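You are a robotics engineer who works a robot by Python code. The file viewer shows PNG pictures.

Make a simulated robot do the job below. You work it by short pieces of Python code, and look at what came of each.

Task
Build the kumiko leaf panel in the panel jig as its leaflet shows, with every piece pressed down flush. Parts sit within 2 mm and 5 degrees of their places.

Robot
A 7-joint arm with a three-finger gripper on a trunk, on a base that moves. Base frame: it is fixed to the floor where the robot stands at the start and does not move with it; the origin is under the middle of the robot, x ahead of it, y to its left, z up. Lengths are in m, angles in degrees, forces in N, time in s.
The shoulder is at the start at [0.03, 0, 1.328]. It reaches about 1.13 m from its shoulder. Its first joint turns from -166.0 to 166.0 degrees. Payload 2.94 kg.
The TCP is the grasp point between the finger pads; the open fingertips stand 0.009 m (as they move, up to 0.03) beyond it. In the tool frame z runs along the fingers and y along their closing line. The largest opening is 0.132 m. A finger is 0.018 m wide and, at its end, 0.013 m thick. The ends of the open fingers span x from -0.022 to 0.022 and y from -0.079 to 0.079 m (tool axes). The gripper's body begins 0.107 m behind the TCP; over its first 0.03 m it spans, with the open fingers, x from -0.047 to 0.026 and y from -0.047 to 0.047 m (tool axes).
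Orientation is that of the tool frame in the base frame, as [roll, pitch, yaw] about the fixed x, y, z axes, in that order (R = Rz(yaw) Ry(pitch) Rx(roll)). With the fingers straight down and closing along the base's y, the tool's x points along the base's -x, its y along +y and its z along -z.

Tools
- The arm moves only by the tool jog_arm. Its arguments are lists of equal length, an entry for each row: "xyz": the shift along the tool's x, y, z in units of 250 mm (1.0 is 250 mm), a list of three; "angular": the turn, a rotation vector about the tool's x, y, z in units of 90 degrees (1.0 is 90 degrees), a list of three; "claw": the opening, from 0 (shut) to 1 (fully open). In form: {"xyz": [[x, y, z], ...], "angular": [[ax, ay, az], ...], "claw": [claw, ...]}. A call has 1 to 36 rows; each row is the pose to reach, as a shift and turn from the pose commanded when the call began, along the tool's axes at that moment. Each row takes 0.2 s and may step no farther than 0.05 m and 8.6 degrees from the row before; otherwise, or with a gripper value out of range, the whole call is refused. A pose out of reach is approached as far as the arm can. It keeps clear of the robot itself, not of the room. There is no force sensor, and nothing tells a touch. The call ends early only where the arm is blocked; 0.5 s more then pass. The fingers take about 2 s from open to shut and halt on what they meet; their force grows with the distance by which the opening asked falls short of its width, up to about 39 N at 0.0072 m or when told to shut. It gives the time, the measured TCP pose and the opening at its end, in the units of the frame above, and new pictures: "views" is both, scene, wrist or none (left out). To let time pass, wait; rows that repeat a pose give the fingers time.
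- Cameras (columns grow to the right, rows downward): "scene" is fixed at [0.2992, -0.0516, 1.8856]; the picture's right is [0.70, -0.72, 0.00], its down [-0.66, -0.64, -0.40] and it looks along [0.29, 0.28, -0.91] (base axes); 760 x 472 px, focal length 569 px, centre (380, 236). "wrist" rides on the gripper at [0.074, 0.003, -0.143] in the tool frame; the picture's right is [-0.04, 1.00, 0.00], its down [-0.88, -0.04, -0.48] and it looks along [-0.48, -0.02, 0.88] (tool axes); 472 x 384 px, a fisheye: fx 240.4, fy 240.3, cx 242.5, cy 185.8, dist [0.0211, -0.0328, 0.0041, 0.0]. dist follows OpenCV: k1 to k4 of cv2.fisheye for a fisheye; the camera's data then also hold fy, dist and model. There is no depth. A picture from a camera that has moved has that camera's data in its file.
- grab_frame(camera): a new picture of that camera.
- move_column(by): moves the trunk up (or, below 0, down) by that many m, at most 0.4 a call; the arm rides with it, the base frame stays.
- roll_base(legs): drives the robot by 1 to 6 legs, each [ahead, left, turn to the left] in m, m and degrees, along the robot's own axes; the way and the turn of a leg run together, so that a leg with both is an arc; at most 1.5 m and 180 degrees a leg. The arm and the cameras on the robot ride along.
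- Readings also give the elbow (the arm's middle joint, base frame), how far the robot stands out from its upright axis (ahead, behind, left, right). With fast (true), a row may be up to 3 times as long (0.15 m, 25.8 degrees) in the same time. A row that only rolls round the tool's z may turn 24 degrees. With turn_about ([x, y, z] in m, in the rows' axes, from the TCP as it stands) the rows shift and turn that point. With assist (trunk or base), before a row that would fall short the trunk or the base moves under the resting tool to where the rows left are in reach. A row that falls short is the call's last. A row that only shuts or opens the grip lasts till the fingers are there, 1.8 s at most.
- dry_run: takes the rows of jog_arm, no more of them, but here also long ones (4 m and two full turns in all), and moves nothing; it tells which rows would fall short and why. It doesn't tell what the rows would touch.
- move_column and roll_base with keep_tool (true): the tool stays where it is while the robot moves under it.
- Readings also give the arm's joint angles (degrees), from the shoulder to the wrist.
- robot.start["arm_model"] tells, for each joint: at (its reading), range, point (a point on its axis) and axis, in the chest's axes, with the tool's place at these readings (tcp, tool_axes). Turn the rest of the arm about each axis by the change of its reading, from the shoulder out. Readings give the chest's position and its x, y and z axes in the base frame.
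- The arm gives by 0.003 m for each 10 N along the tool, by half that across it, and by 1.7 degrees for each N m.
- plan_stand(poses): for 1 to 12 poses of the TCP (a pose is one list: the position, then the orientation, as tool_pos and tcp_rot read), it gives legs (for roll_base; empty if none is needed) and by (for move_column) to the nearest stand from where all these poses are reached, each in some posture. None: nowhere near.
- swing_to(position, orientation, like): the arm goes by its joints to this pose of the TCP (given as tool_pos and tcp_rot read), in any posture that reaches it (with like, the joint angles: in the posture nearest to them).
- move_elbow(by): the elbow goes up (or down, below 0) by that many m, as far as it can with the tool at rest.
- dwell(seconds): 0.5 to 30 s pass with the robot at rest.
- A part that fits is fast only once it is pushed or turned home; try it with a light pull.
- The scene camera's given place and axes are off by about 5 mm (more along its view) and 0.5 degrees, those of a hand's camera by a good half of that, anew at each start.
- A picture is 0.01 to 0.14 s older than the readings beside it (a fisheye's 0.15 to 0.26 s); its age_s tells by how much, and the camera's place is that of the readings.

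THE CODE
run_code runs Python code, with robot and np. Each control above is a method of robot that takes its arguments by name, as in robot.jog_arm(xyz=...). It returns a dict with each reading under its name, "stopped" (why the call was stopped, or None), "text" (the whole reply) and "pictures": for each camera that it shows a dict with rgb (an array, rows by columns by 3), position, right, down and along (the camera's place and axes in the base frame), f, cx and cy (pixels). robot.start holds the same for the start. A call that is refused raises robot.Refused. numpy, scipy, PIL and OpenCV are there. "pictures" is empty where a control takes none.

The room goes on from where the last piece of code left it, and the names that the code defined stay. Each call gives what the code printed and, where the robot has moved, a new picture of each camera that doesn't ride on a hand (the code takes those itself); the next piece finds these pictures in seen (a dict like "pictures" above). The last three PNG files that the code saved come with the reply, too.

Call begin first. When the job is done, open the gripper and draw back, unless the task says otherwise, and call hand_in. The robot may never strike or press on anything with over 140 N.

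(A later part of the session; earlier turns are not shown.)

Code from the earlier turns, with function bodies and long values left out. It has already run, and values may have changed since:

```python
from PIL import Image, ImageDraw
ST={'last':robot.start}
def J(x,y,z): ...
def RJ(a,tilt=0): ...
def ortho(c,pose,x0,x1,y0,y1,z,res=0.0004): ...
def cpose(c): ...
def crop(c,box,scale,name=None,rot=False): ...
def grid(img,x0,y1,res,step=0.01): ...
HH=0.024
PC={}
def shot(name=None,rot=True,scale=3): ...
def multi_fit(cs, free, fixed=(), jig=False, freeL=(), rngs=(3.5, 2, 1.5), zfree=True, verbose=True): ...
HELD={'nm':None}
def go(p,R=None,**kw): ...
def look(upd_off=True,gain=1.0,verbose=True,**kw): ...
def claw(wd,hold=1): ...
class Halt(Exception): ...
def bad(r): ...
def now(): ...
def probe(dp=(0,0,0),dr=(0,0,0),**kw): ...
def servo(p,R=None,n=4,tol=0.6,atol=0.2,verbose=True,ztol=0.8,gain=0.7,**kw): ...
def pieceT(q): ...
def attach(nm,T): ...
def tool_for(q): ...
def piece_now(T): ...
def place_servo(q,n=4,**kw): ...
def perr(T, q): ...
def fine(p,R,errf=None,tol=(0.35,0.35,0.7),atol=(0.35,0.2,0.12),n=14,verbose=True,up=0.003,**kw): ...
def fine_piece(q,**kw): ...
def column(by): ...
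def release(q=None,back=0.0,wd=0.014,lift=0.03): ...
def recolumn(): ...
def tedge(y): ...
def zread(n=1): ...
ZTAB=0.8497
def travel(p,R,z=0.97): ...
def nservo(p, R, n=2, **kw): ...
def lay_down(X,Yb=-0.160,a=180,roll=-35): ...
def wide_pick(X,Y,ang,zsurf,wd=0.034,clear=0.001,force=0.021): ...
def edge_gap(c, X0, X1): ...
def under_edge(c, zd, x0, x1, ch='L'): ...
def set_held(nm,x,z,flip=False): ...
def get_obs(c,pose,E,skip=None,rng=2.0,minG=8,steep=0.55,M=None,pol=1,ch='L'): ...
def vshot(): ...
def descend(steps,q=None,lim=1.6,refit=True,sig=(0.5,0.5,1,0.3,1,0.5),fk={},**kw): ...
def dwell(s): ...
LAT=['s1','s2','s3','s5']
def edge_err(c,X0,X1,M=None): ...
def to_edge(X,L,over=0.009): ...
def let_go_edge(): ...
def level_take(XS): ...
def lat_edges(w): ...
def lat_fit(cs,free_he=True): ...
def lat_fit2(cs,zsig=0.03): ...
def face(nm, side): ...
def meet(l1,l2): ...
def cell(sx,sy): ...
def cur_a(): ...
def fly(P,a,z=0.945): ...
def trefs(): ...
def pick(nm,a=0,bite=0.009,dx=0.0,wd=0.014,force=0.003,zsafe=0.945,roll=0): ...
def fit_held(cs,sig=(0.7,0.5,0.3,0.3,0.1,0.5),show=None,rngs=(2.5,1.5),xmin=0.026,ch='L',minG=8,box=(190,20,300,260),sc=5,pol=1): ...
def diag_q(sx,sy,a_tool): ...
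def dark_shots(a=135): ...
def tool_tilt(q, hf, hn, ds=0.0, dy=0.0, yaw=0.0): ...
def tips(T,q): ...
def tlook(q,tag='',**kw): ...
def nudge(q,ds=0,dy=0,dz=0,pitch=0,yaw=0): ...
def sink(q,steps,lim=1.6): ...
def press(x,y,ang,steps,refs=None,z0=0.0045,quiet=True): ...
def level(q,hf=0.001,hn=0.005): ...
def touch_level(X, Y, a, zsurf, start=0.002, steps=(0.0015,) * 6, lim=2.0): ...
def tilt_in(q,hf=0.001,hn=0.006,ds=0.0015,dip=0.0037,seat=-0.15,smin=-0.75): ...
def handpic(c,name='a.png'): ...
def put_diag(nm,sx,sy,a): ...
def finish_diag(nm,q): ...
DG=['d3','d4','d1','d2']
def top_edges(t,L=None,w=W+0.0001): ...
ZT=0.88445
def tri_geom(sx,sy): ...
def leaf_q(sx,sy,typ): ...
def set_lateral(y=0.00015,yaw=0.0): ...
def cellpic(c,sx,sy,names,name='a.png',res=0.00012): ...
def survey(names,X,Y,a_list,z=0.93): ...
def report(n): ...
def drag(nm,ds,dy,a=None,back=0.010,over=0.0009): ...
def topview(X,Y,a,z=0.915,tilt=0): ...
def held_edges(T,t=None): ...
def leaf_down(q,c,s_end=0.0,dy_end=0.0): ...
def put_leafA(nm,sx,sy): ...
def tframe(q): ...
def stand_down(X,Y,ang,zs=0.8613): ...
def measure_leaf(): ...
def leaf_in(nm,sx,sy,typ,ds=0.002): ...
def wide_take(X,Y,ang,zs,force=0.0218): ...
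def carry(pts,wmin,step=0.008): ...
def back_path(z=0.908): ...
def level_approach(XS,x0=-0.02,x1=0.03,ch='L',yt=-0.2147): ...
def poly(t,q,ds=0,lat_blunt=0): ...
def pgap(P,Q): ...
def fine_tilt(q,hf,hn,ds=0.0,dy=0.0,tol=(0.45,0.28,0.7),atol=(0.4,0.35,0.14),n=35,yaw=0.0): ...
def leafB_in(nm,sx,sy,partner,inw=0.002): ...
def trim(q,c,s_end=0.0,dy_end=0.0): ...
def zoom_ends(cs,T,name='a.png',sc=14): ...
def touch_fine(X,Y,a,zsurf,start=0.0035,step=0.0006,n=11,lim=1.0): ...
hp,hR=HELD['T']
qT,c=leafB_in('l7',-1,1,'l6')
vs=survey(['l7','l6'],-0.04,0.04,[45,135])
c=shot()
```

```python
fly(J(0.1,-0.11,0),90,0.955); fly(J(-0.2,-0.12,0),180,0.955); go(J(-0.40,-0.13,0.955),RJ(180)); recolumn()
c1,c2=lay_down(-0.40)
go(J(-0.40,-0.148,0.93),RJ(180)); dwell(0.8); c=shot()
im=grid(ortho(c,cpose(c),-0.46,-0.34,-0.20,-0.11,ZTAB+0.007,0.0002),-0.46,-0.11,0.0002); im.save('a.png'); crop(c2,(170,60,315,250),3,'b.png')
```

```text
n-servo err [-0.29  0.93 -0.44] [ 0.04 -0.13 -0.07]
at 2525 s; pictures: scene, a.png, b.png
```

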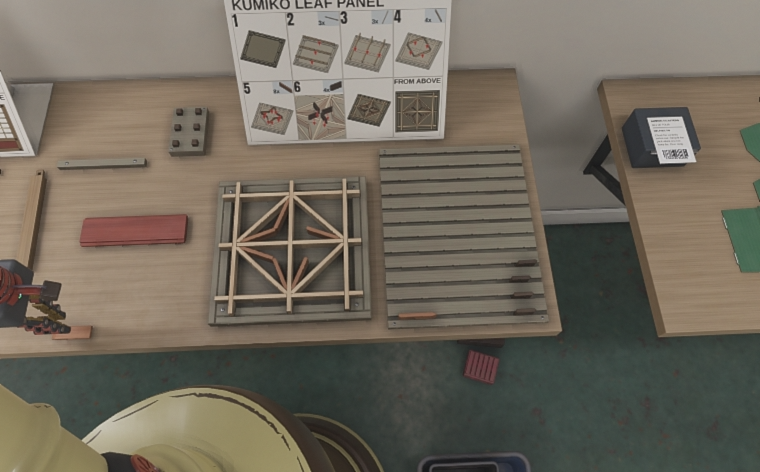

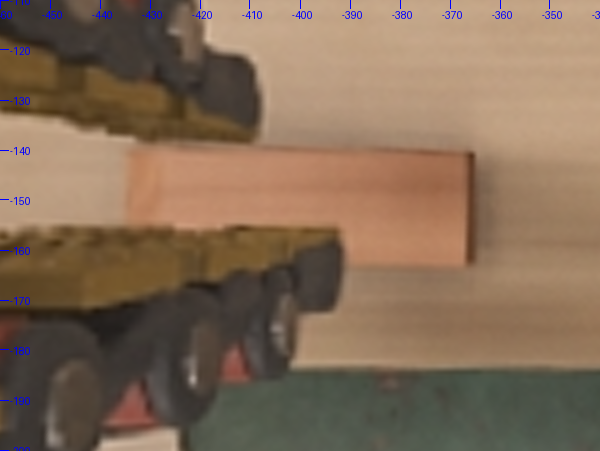

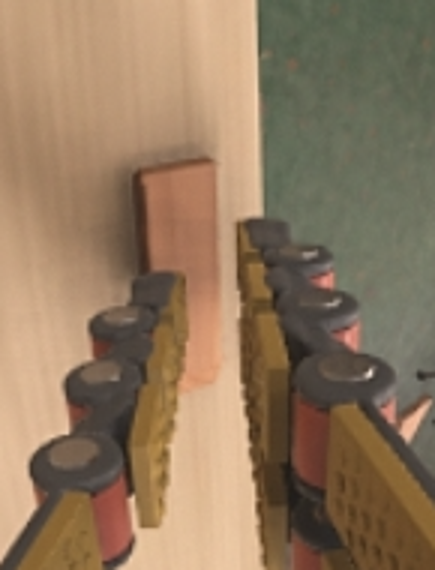

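```python
wide_pick(-0.3985,-0.151,178.7,ZTAB,force=0.0218,clear=0.0006)
c=to_edge(-0.40,0.07,over=0.0085); crop(c,(170,60,315,250),4,'b.png'); print(ST['last']['gripper_width'])
```

```text
n-servo err [-0.81 -0.92 -0.04] [0.12 0.09 0.31]
 n-servo err [ 0.31 -0.97  0.88] [ 0.02 -0.02 -0.2 ]
wide grip 0.0236
 edge err [1.37 0.76 0.02] [-0.02  0.01 -0.35] 0.04 30
 edge err [ 0.46 -0.42  0.42] [-0.06 -0.03 -0.35] -0.28 30
0.0236
at 2540 s; pictures: scene, b.png
```

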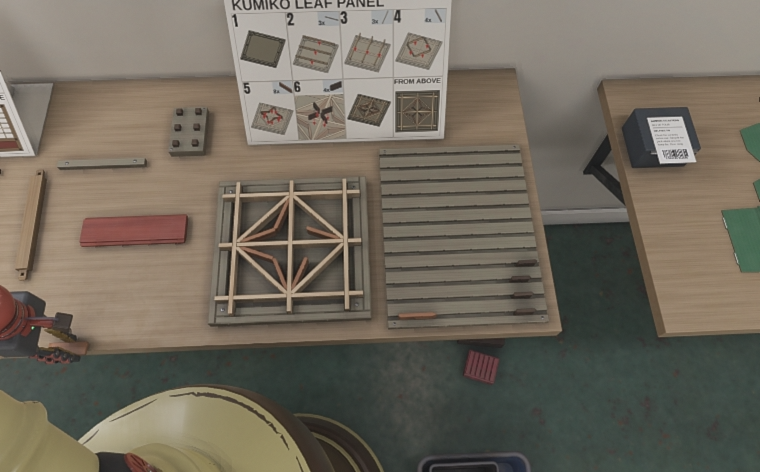

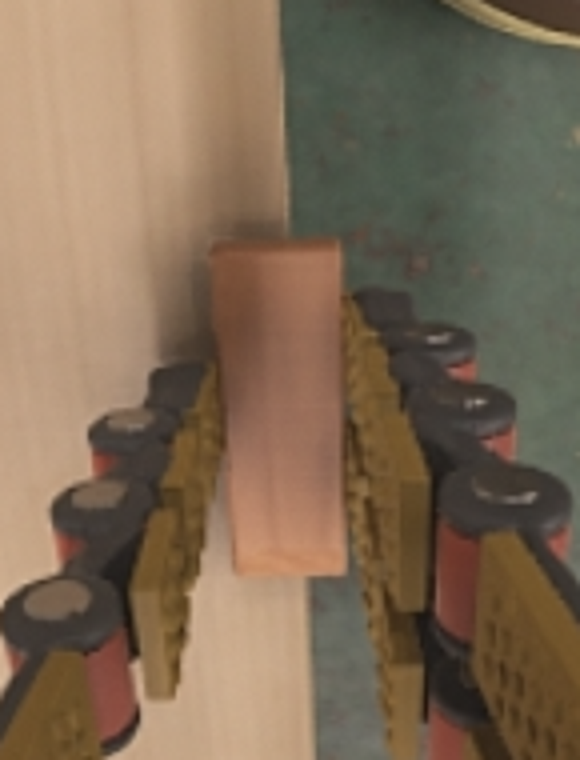

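```python
c=let_go_edge(); crop(c,(170,60,315,250),4,'a.png')
c=level_approach(-0.399,ch='RG'); crop(c,(170,60,315,250),4,'b.png')
```

```text
n-servo err [-0.15 -0.03  0.08] [-0.08  0.11  0.05]
(np.float64(2.61), np.float64(-0.52), np.int64(20))
-214.85 (np.float64(3.19), np.float64(0.16), np.int64(20))
(np.float64(3.61), np.float64(0.01), np.int64(20))
at 2558 s; pictures: scene, a.png, b.png
```

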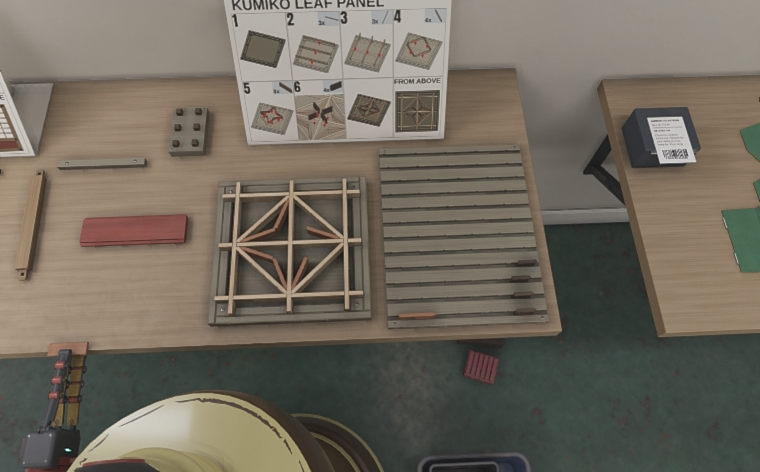

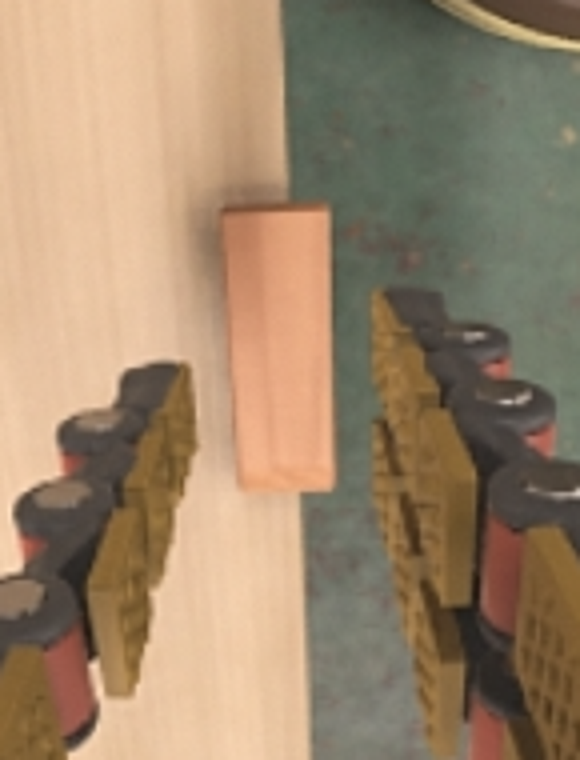

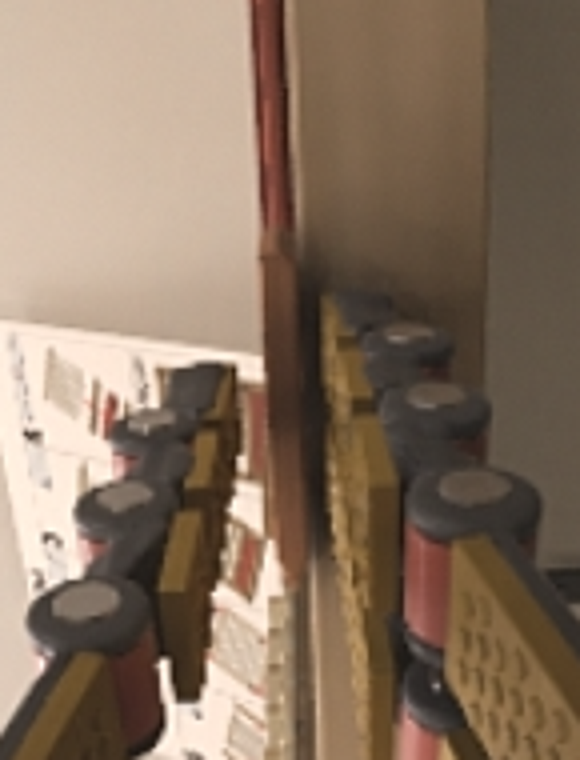

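```python
c=level_take(-0.399); PC['l4']['t']='leafB'; PC['l4']['ref']=False
set_held('l4',-0.003,0.0205,flip=True)
go(J(-0.15,-0.1,0.96),RJ(180)); touch_level(0.053,-0.1062,180,ZT,lim=1.4,steps=(0.001,)*9); measure_leaf()
dwell(0.5); cA=shot(); zoom_ends([cA,c],HELD['T'])
```

```text
grip 0.0076
 touch lag 2.16 z 20.66 was 20.5 pitch 0.0 was 0.0
in hand [-2.73  0.32 20.66] yaw 0.08 pitch 0.0 D [ 0.27  0.17  0.    0.53 -0.    0.08] n 16
at 2586 s; pictures: scene, b.png, a.png
```

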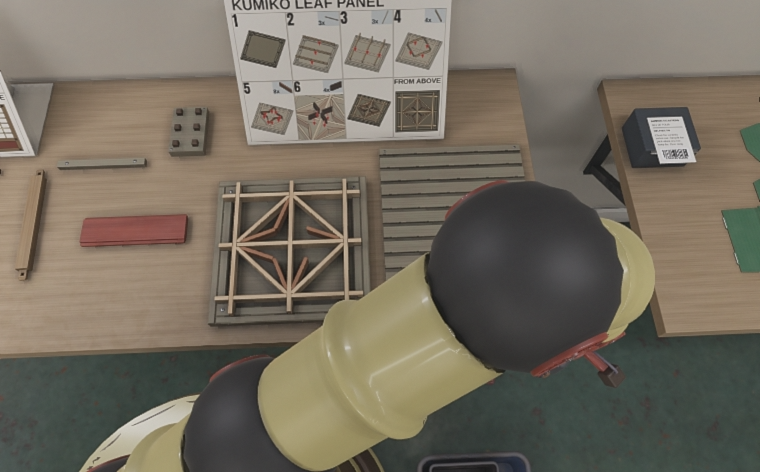

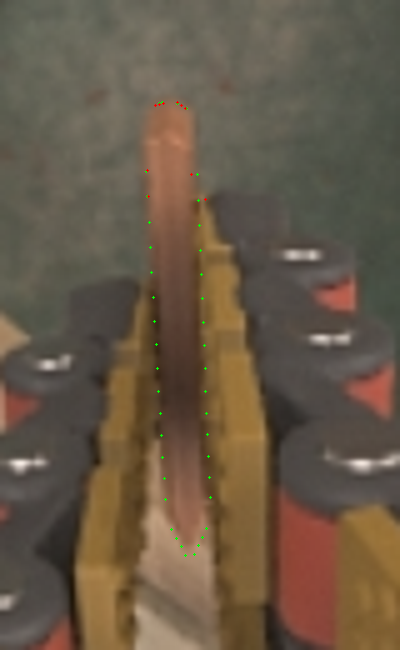

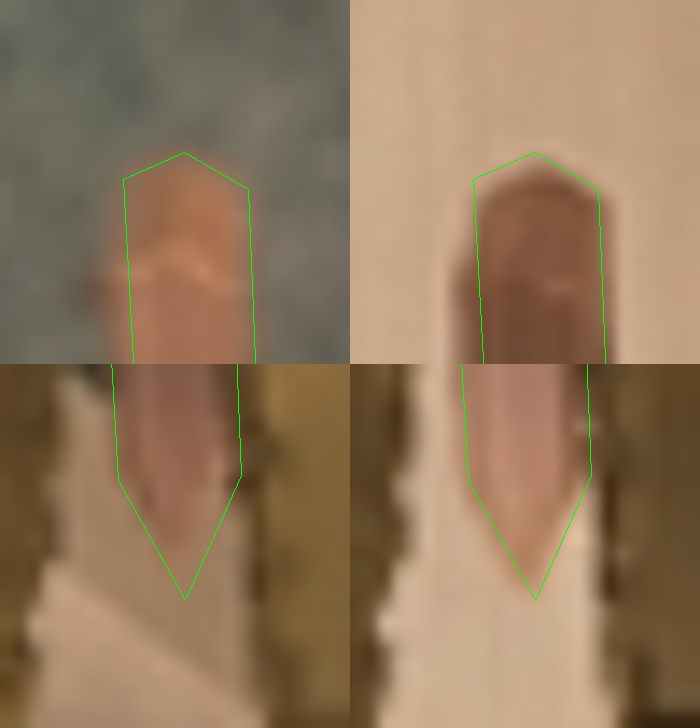

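```python
print(ST['last']['gripper_width'])
set_lateral(y=0.0001,yaw=0.25); print(np.round(HELD['T'][0]*1000,2),np.round(HELD['T'][1],4))
qT,c=leafB_in('l4',1,-1,'l5',inw=0.0025); print(qT); handpic(c,'a.png')
```

```text
0.007
[-2.73  0.09 20.66] [[-1.     -0.0044 -0.0001]
 [-0.0044  1.     -0.    ]
 [ 0.0001  0.     -1.    ]]
gap entry 2.12 final 1.18
 fine 13 pos [ 0.39  0.19 -0.32] [-0.05 -0.18 -0.12] OK
  dip far [ 2.25  0.3  -2.86] near [ 2.01 -2.33  2.33] lag -0.39 w 0.007
  seat far [ 0.87  0.56 -2.57] near [ 0.63 -2.07  2.62] lag -0.1 w 0.007
  seat far [-0.79  0.39 -2.46] near [-1.03 -2.26  2.74] lag 0.02 w 0.007
  down far [-0.55  0.37 -7.17] near [-0.79 -2.29 -1.97] lag -0.2 w 0.007
  level far [-0.83  0.37 -7.12] near [-0.88 -2.25 -7.28] lag -0.23 w 0.007
  sink far [ -1.02   0.41 -11.71] near [ -1.06  -2.16 -11.81] lag 0.22 w 0.007
  sink far [ -0.87   0.43 -16.83] near [ -0.91  -2.11 -16.92] lag -0.3 w 0.007
[ 0.0648 -0.0172  0.8844 22.5567]
at 2633 s; pictures: scene, a.png
```

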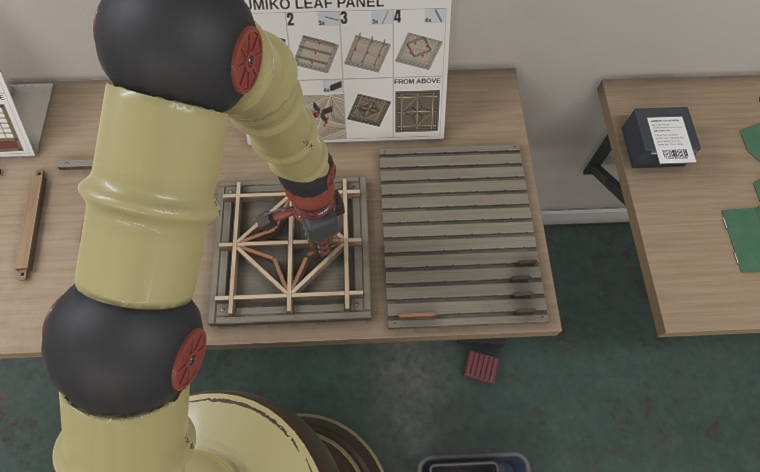

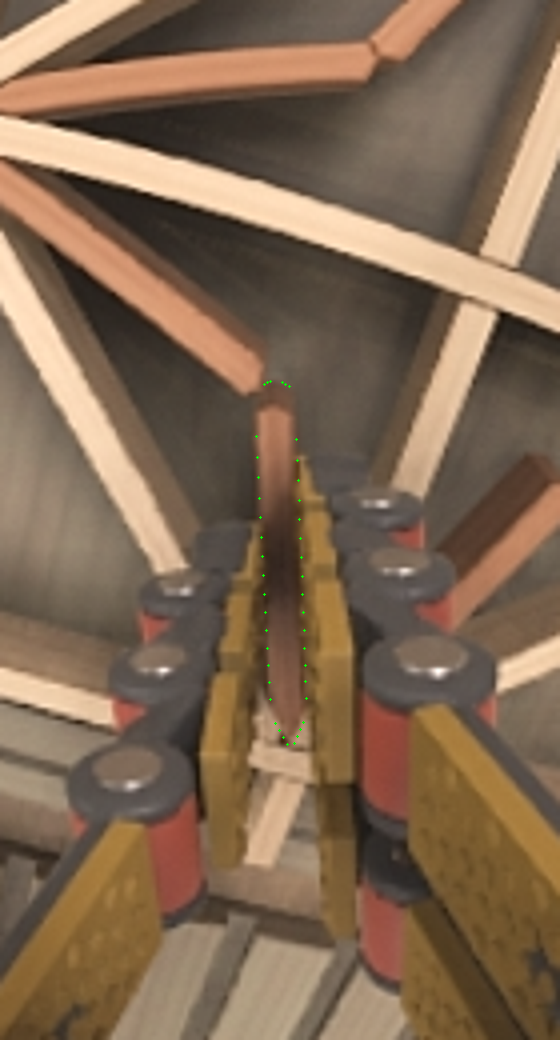

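```python
c=trim(qT,c,s_end=-0.4,dy_end=-0.2); release(qT,wd=0.012,lift=0.025)
vs=survey(['l4','l5'],0.045,-0.045,[45,135,225]); cellpic(vs[1],1,-1,['l4','l5'])
```

```text
trim far [ -0.51   0.05 -16.3 ] near [ -0.51  -0.15 -16.38] lag -0.29 w 0.007
l4 along 0.76 lat sharp -0.90 lat blunt 1.20
l5 along -1.00 lat sharp -0.09 lat blunt -0.15
at 2647 s; pictures: scene, a.png
```

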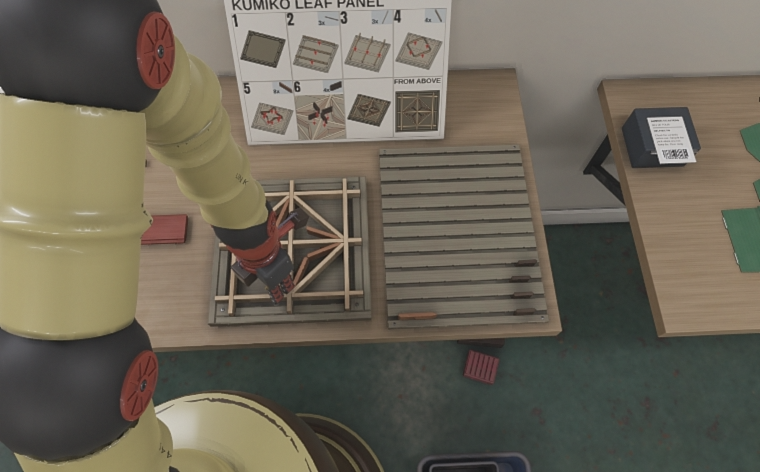

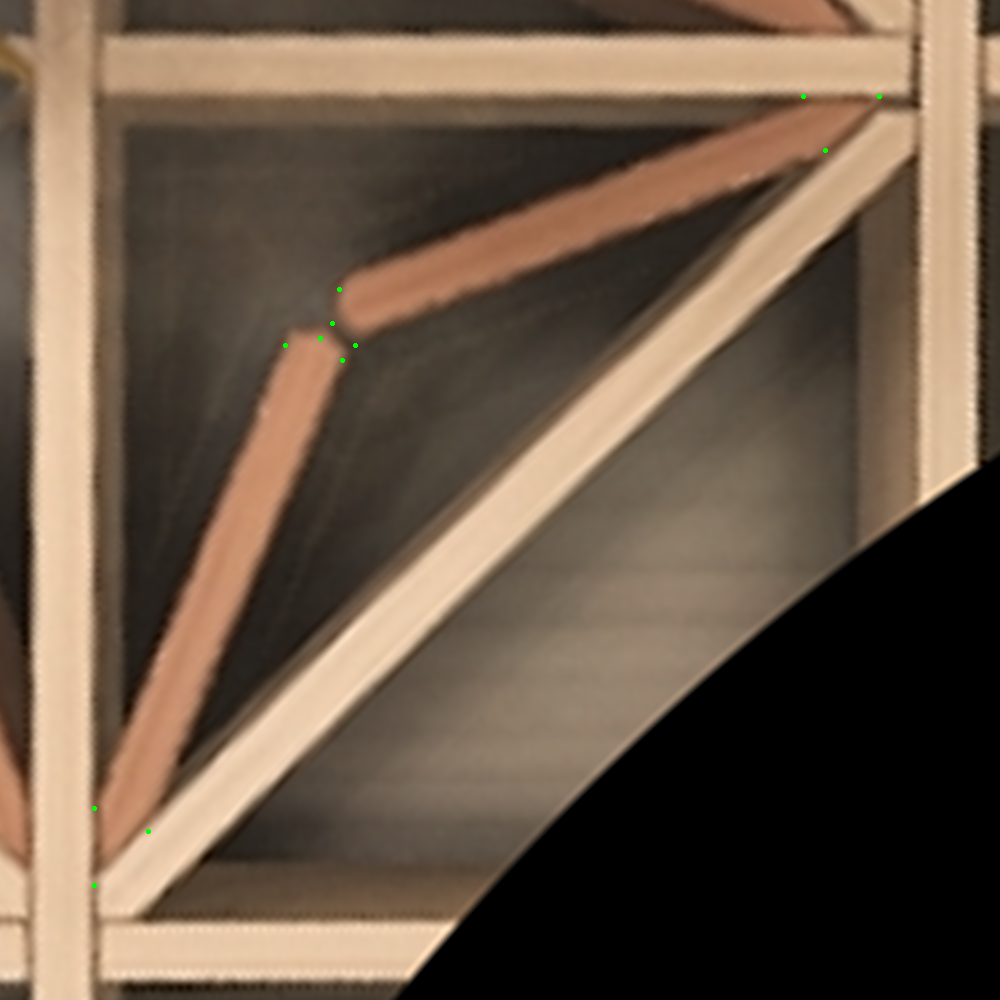

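```python
print({n:(PC[n]['t'],np.round(PC[n]['q']*[1000,1000,1000,1],2)) for n in DG+LAT})
old=PC['d2']['q'].copy()
multi_fit(vs,['d2'],fixed=LAT,rngs=(3,2,1.5),zfree=True); print('was',np.round(old*[1000,1000,1000,1],2))
c=topview(0.085,-0.015,135,z=0.92)
Image.fromarray(ortho(c,c['pose'],0.06,0.125,-0.035,0.03,ZT,0.00007)).save('a.png')
```

```text
{'d3': ('diagL', array([ 52.99,  53.48, 884.45, 135.04])), 'd4': ('diagL', array([-53.51,  53.26, 884.45,  44.94])), 'd1': ('diagL', array([-53.49, -52.94, 884.45, 135.38])), 'd2': ('diagL', array([ 53.12, -53.44, 884.45,  45.13])), 's1': ('stripL', array([  0.  , 106.34, 884.45,  -0.03])), 's2': ('stripL', array([  0.1 ,   0.15, 884.45,  -0.02])), 's3': ('stripL', array([  -0.  , -106.16,  884.46,   -0.04])), 's5': ('stripL', array([ -0.34,   0.  , 884.45, 269.99])), 's4': ('stripL', array([105.78,  -0.  , 884.46, 269.96])), 's6': ('stripL', array([-106.71,   -0.  ,  884.45,  269.97]))}
d2 [ 53.21 -53.5  881.41  44.44] sd [3.57 3.5  0.86 0.05] n 146
was [ 53.12 -53.44 884.45  45.13]
at 2652 s; pictures: scene, a.png
```

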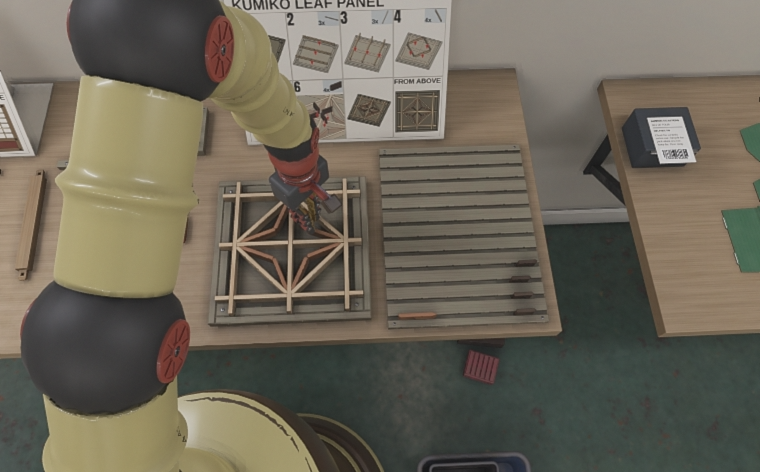

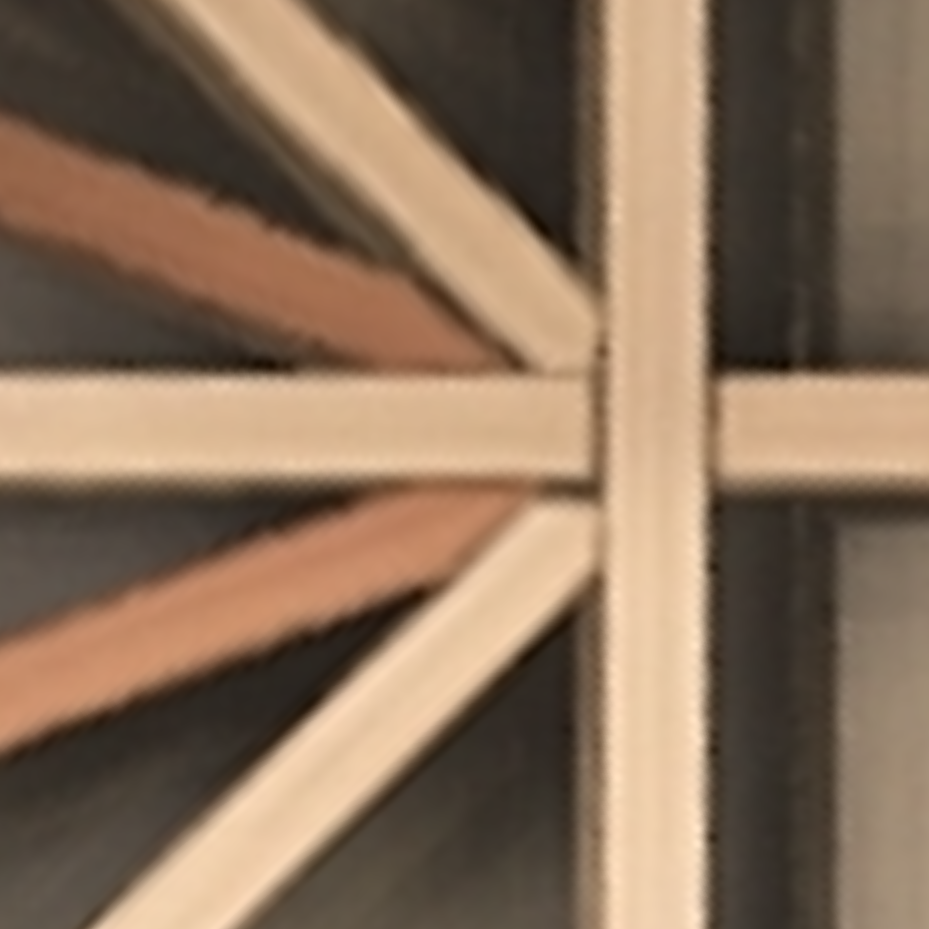

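```python
d2_now=PC['d2']['q'].copy(); PC['d2']['q']=old
cb=pick('l1',a=0,bite=0.0075,dx=-0.0016); print(np.round(HELD['T'][0]*1000,2)); dwell(0.8); c=shot(); handpic(c,'b.png')
if abs(HELD['T'][0][2]-0.0202)>0.0018: raise Halt('bite')
fly(J(0.1,-0.11,0),90,0.955); fly(J(-0.2,-0.12,0),180,0.955); go(J(-0.40,-0.13,0.955),RJ(180)); recolumn()
c1,c2=lay_down(-0.40)
go(J(-0.40,-0.148,0.93),RJ(180)); dwell(0.8); c=shot()
im=grid(ortho(c,cpose(c),-0.46,-0.34,-0.20,-0.11,ZTAB+0.007,0.0002),-0.46,-0.11,0.0002); im.save('a.png')
```

```text
at [ 231.25 -150.13  896.98] err [-1.49  0.44  0.04] aerr [ 0.08 -0.01 -0.03] w 0.0139
grip 0.0075
[-3.08 -0.47 20.24]
 n-servo err [-0.75  0.48 -0.16] [ 0.12 -0.24  0.04]
at 2692 s; pictures: scene, b.png, a.png
```

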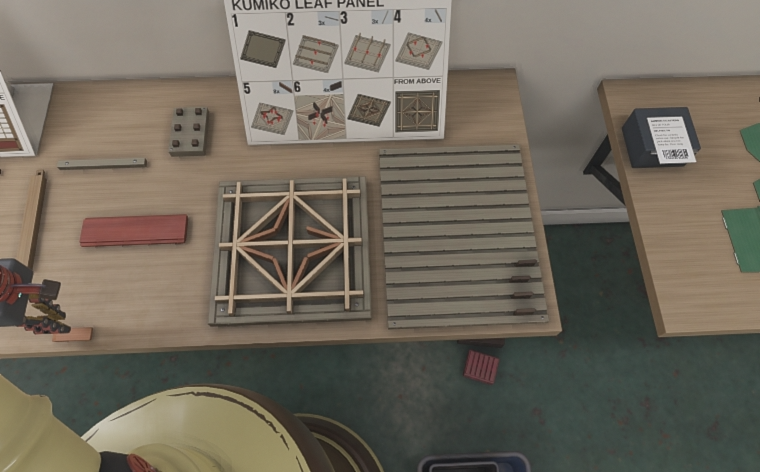

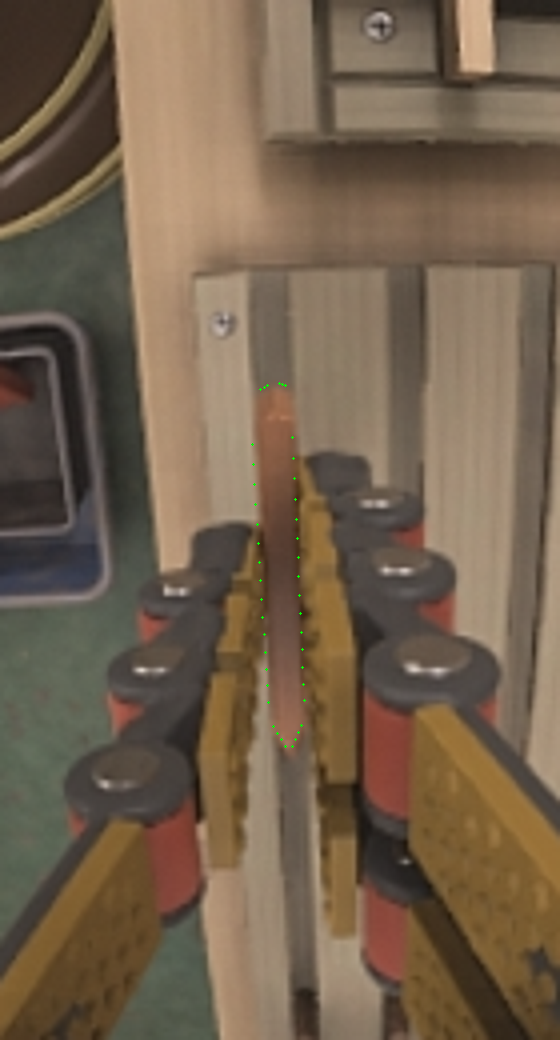

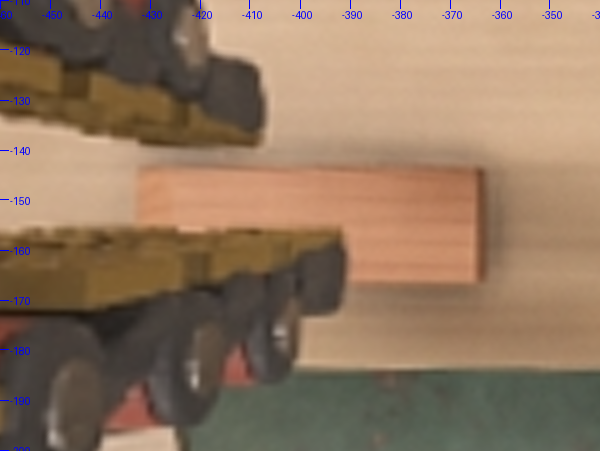

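```python
wide_pick(-0.3965,-0.1545,180,ZTAB,force=0.0218,clear=0.0004)
c=to_edge(-0.40,0.07,over=0.0085); crop(c,(170,60,315,250),4,'b.png'); print(ST['last']['gripper_width'])
```

```text
n-servo err [-0.16 -0.7  -0.54] [ 0.03 -0.08  0.2 ]
 n-servo err [-0.13  0.16  1.24] [0.05 0.02 0.19]
wide grip 0.0234
 edge err [-1.66 -0.1  -1.07] [ 0.03 -0.07  0.17] 0.28 30
 edge err [-0.17  0.    0.18] [ 0.08 -0.12  0.19] 0.43 30
0.0234
at 2705 s; pictures: scene, b.png
```

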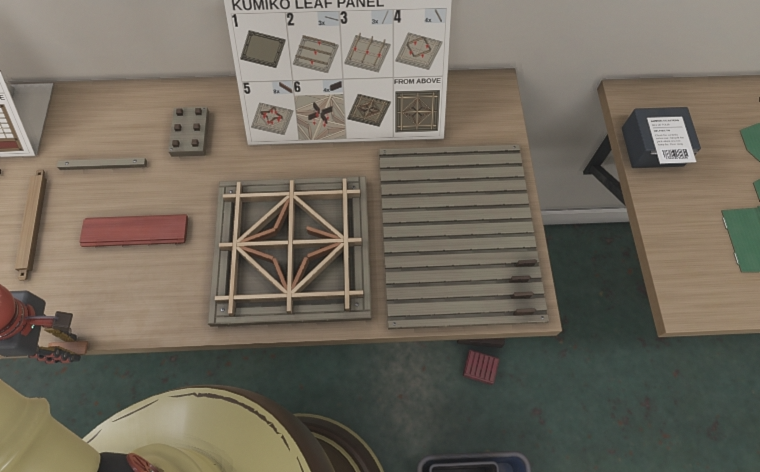

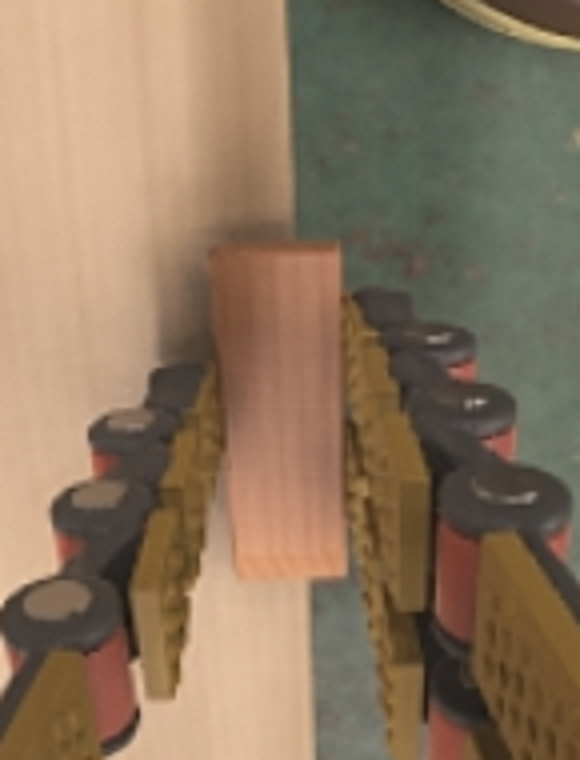

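```python
c=let_go_edge(); crop(c,(170,60,315,250),4,'a.png')
c=level_approach(-0.400,ch='RG'); crop(c,(170,60,315,250),4,'b.png')
```

```text
n-servo err [ 0.09  0.54 -0.04] [ 0.33 -0.1  -0.26]
(np.float64(3.27), np.float64(0.43), np.int64(20))
-214.55 (np.float64(3.22), np.float64(-0.23), np.int64(20))
(np.float64(4.53), np.float64(-0.23), np.int64(20))
at 2727 s; pictures: scene, a.png, b.png
```

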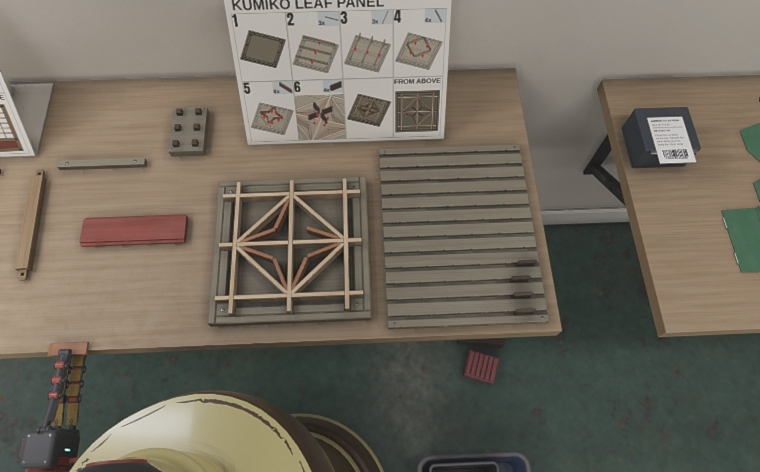

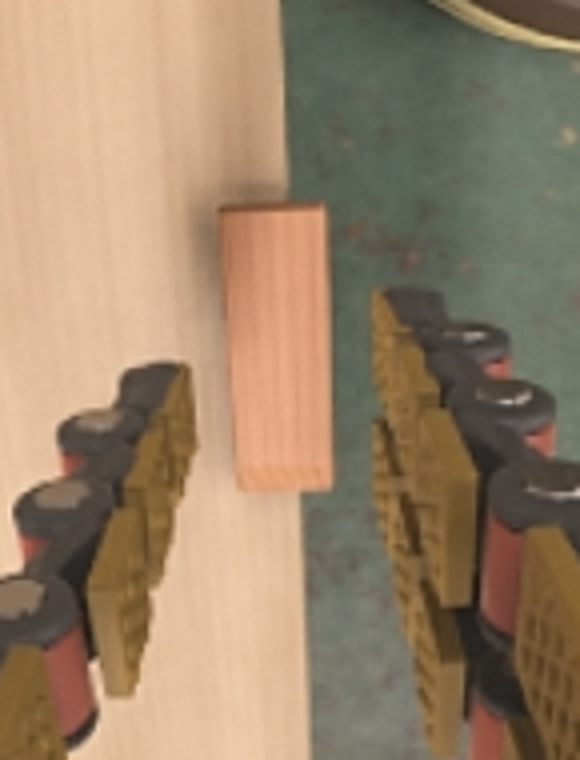

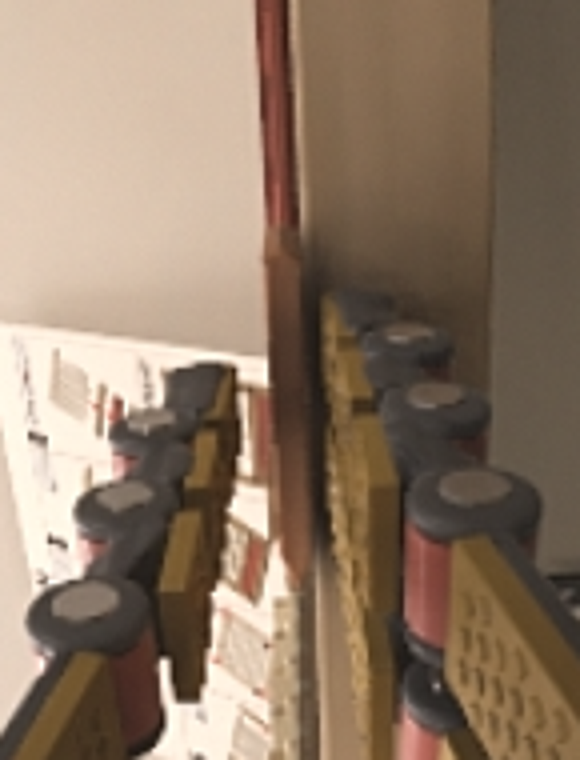

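```python
c=level_take(-0.400); PC['l1']['t']='leafB'; PC['l1']['ref']=False
set_held('l1',-0.002,0.021,flip=True)
go(J(-0.15,-0.1,0.96),RJ(180)); touch_level(0.053,-0.1062,180,ZT,lim=1.4,steps=(0.001,)*9); measure_leaf()
dwell(0.5); cA=shot(); zoom_ends([cA,c],HELD['T']); print(ST['last']['gripper_width'])
q_,_=leaf_q(1,1,'B'); PA=poly('leafA',PC['l3']['q'])
for inw in (0,0.002,0.003,0.004): print(inw,pgap(PA,poly('leafB',q_,0,inw)))
```

```text
grip 0.0071
 touch lag 1.96 z 23.96 was 21.0 pitch 0.05 was 0.0
in hand [-3.59  0.3  23.96] yaw 0.07 pitch 0.05 D [-1.59  0.15  0.   -1.42 -0.    0.07] n 16
0.0069
0 0.4669649649318752
0.002 1.2204513241611514
0.003 1.60100312268452
0.004 1.9815549212078887
at 2752 s; pictures: scene, b.png, a.png
```

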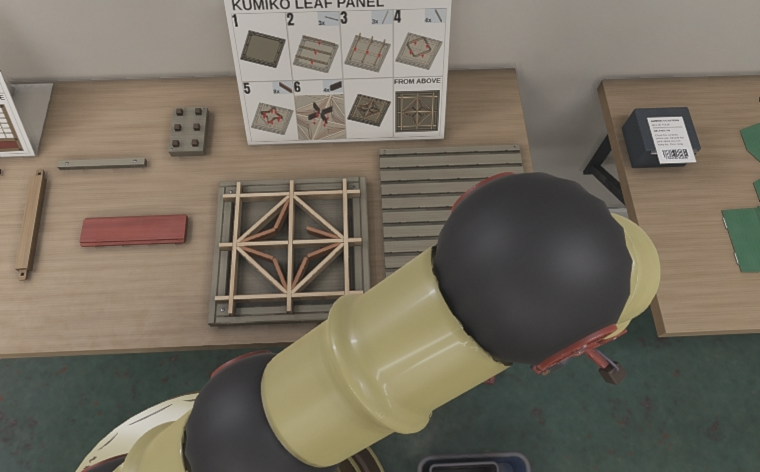

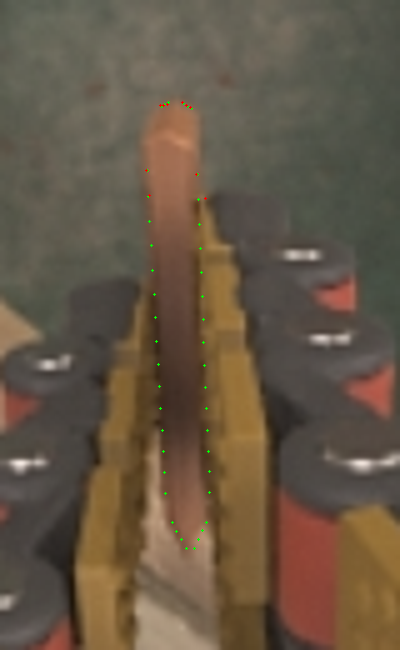

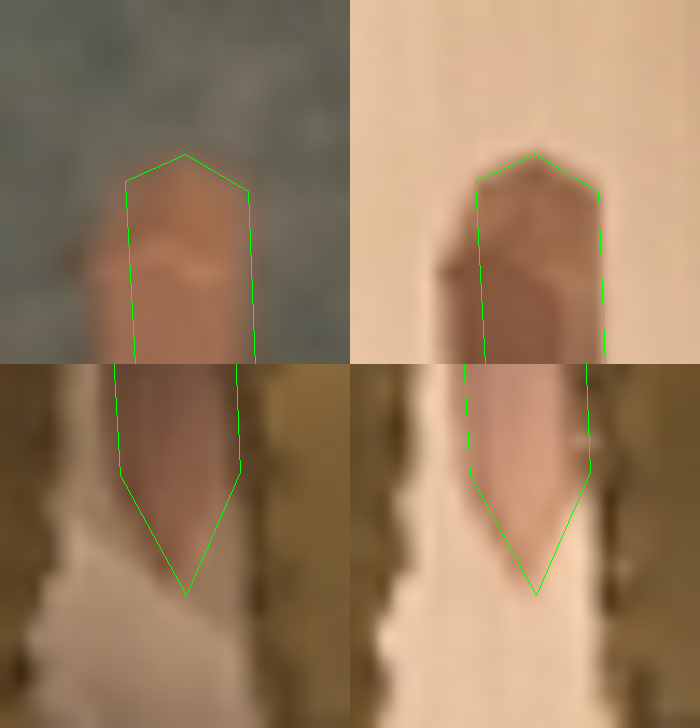

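```python
def regrip_on(X,Y,a,zs,znew=0.0195,wd=0.0105):
    hp,hR=HELD['T']; R=RJ(a); P=J(X,Y,zs+HH+hp[2])-R@[hp[0],0,0]
    fly(P,a,0.945); recolumn(); c=servo(P+[0,0,0.003],R,n=2,tol=1,atol=0.35,verbose=False,step=0.01); lag0=c['T'][0][2]-ST['want'][0][2]; out=[]
    for i in range(9):
        column(-0.0008); dwell(0.5); c=look(upd_off=False,verbose=False); lag=c['T'][0][2]-ST['want'][0][2]-lag0
        out.append((round(float(c['T'][0][2]-zs-HH)*1000,2),round(float(lag)*1000,2)))
        if lag>0.0011 and i>1: break
    print(out); column(lag-0.0002); claw(wd); dwell(0.8); c1=shot()
    column(-(hp[2]-znew)); dwell(0.6); c2=look(upd_off=False)
    claw(0.003); dwell(1.0); print('grip',ST['last']['gripper_width'],'z',round((c2['T'][0][2]-zs-HH)*1000,2))
    HELD['T']=HELD['T0']=(np.array([hp[0],0.0002,c2['T'][0][2]-zs-HH]),np.diag(np.sign(np.diag(hR))))
    p,R=ST['want']; go(p+[0,0,0.012],step=0.006); go([p[0],p[1],0.945]); dwell(0.8); return c1,c2,shot()
c1,c2,c3=regrip_on(0.28,-0.103,180,0.8615)
crop(c1,(190,80,295,230),4,'b.png'); zoom_ends([c3],HELD['T'])
```

```text
[(28.03, -0.44), (27.28, -0.39), (26.96, 0.09), (26.42, 0.35), (25.0, -0.27), (23.11, -1.36), (23.06, -0.61), (22.57, -0.3), (22.39, 0.31)]
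at [ 283.98 -102.69  903.09] err [0.39 0.31 2.17] aerr [-0.22  0.01 -0.08] w 0.0108
grip 0.007 z 17.59
at 2778 s; pictures: scene, b.png, a.png
```

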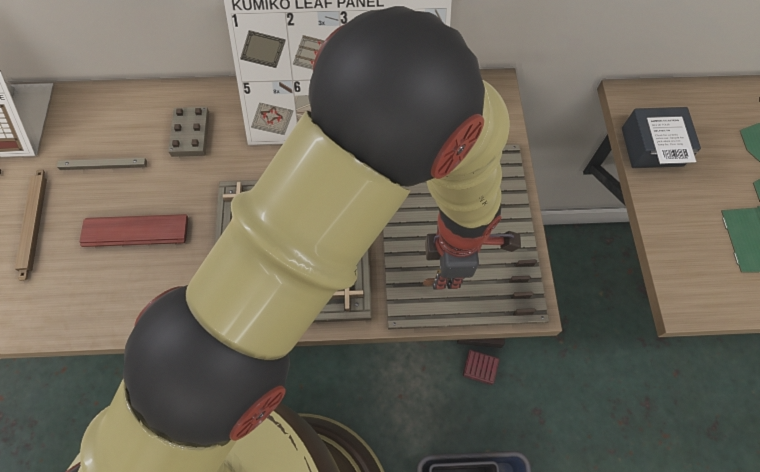

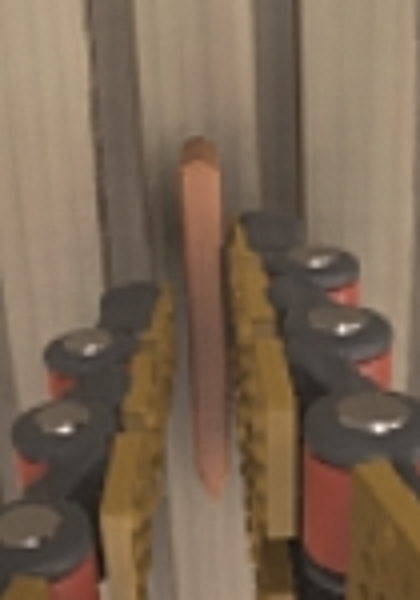

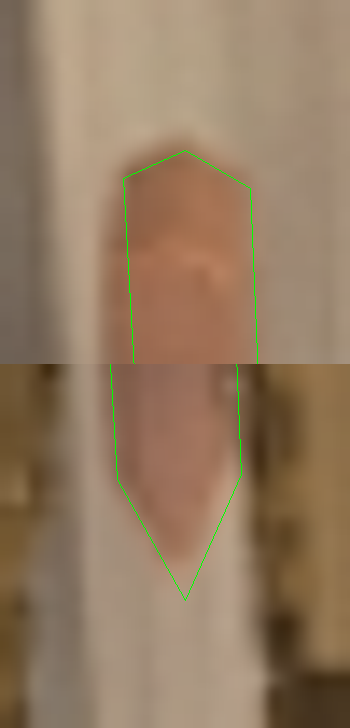

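```python
HELD['T']=HELD['T0']=(np.array([-0.0028,0.0002,0.0185]),np.diag([-1.,1,-1]))
touch_level(0.053,-0.1062,180,ZT,start=0.004,lim=1.4,steps=(0.001,)*11); measure_leaf()
dwell(0.5); cA=shot(); zoom_ends([cA,c3],HELD['T']); print(ST['last']['gripper_width'])
```

```text
touch lag 2.08 z 16.59 was 18.5 pitch 0.19 was 0.0
in hand [-2.78  0.15 16.59] yaw 0.01 pitch 0.19 D [ 0.02  0.    0.    0.11 -0.    0.01] n 16
0.007
at 2799 s; pictures: scene, b.png, a.png
```

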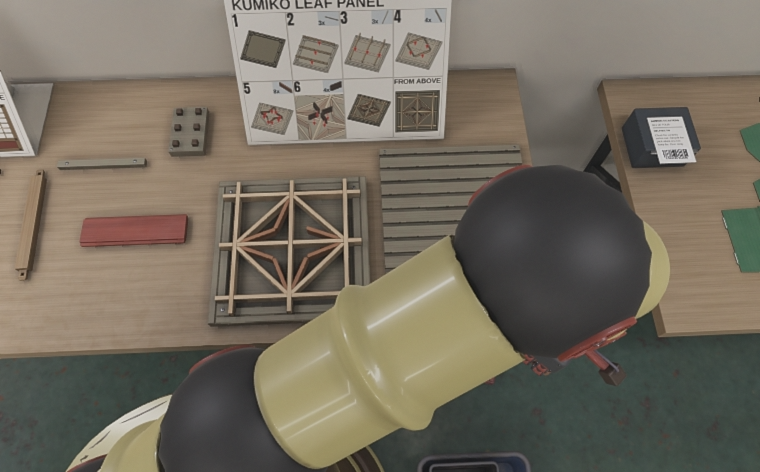

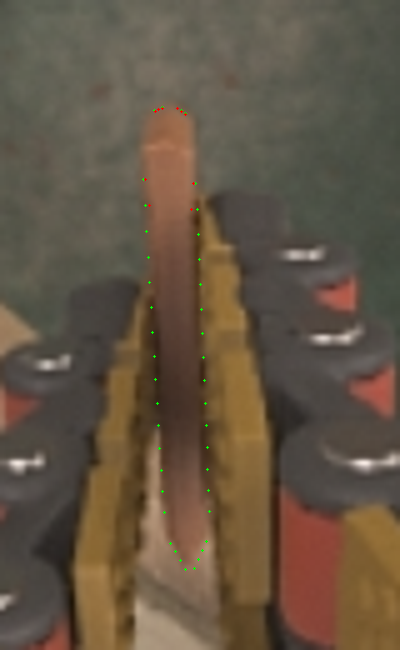

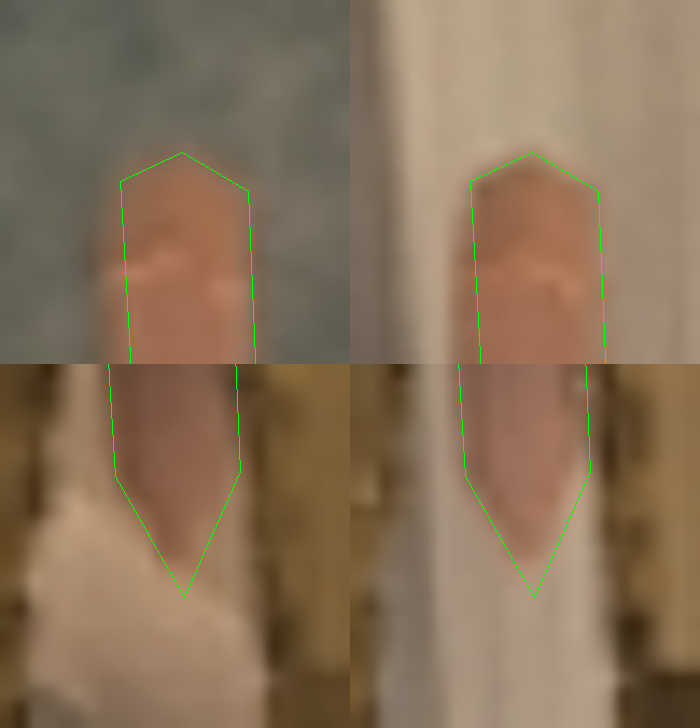

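```python
set_lateral(y=0.0001,yaw=0.15)
qT,c=leafB_in('l1',1,1,'l3',inw=0.003); print(qT); handpic(c,'a.png')
```

```text
gap entry 1.6 final 0.47
 fine 3 rot [-0.17 -0.02  0.34] [-0.11  0.06 -0.14] OK
  dip far [ 1.35 -0.3  -2.52] near [ 1.11 -3.46  2.43] lag 0.5 w 0.007
  seat far [ 0.41  0.59 -3.61] near [ 0.17 -2.58  1.34] lag -0.59 w 0.007
  down far [ 0.16  0.83 -7.68] near [-0.1  -2.29 -2.46] lag -0.03 w 0.007
  level far [ 0.28  0.56 -7.51] near [ 0.21 -2.57 -7.51] lag 0.15 w 0.007
  sink far [  0.55   0.8  -12.61] near [  0.48  -2.31 -12.61] lag -0.18 w 0.007
[  0.017    0.065    0.8844 112.5119]
at 2818 s; pictures: scene, a.png
```

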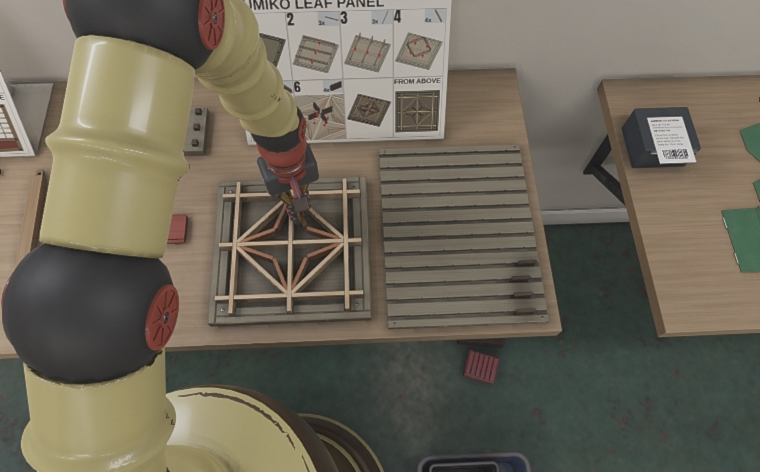

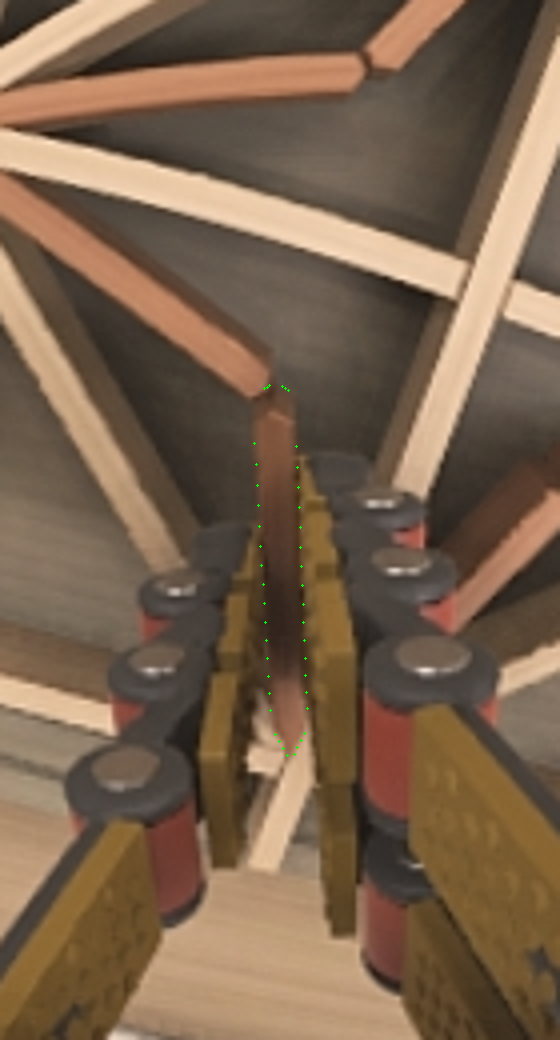

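```python
c=trim(qT,c,s_end=-0.1,dy_end=0.0); release(qT,wd=0.010,lift=0.025)
vs=survey(['l1','l3'],0.045,0.045,[45,135,225]); cellpic(vs[1],1,1,['l1','l3'])
```

```text
trim far [ -0.47   0.06 -12.49] near [ -0.47   0.02 -12.39] lag -0.33 w 0.007
l1 along 1.59 lat sharp -0.54 lat blunt -0.11
l3 along -1.16 lat sharp -0.70 lat blunt -1.16
at 2834 s; pictures: scene, a.png
```

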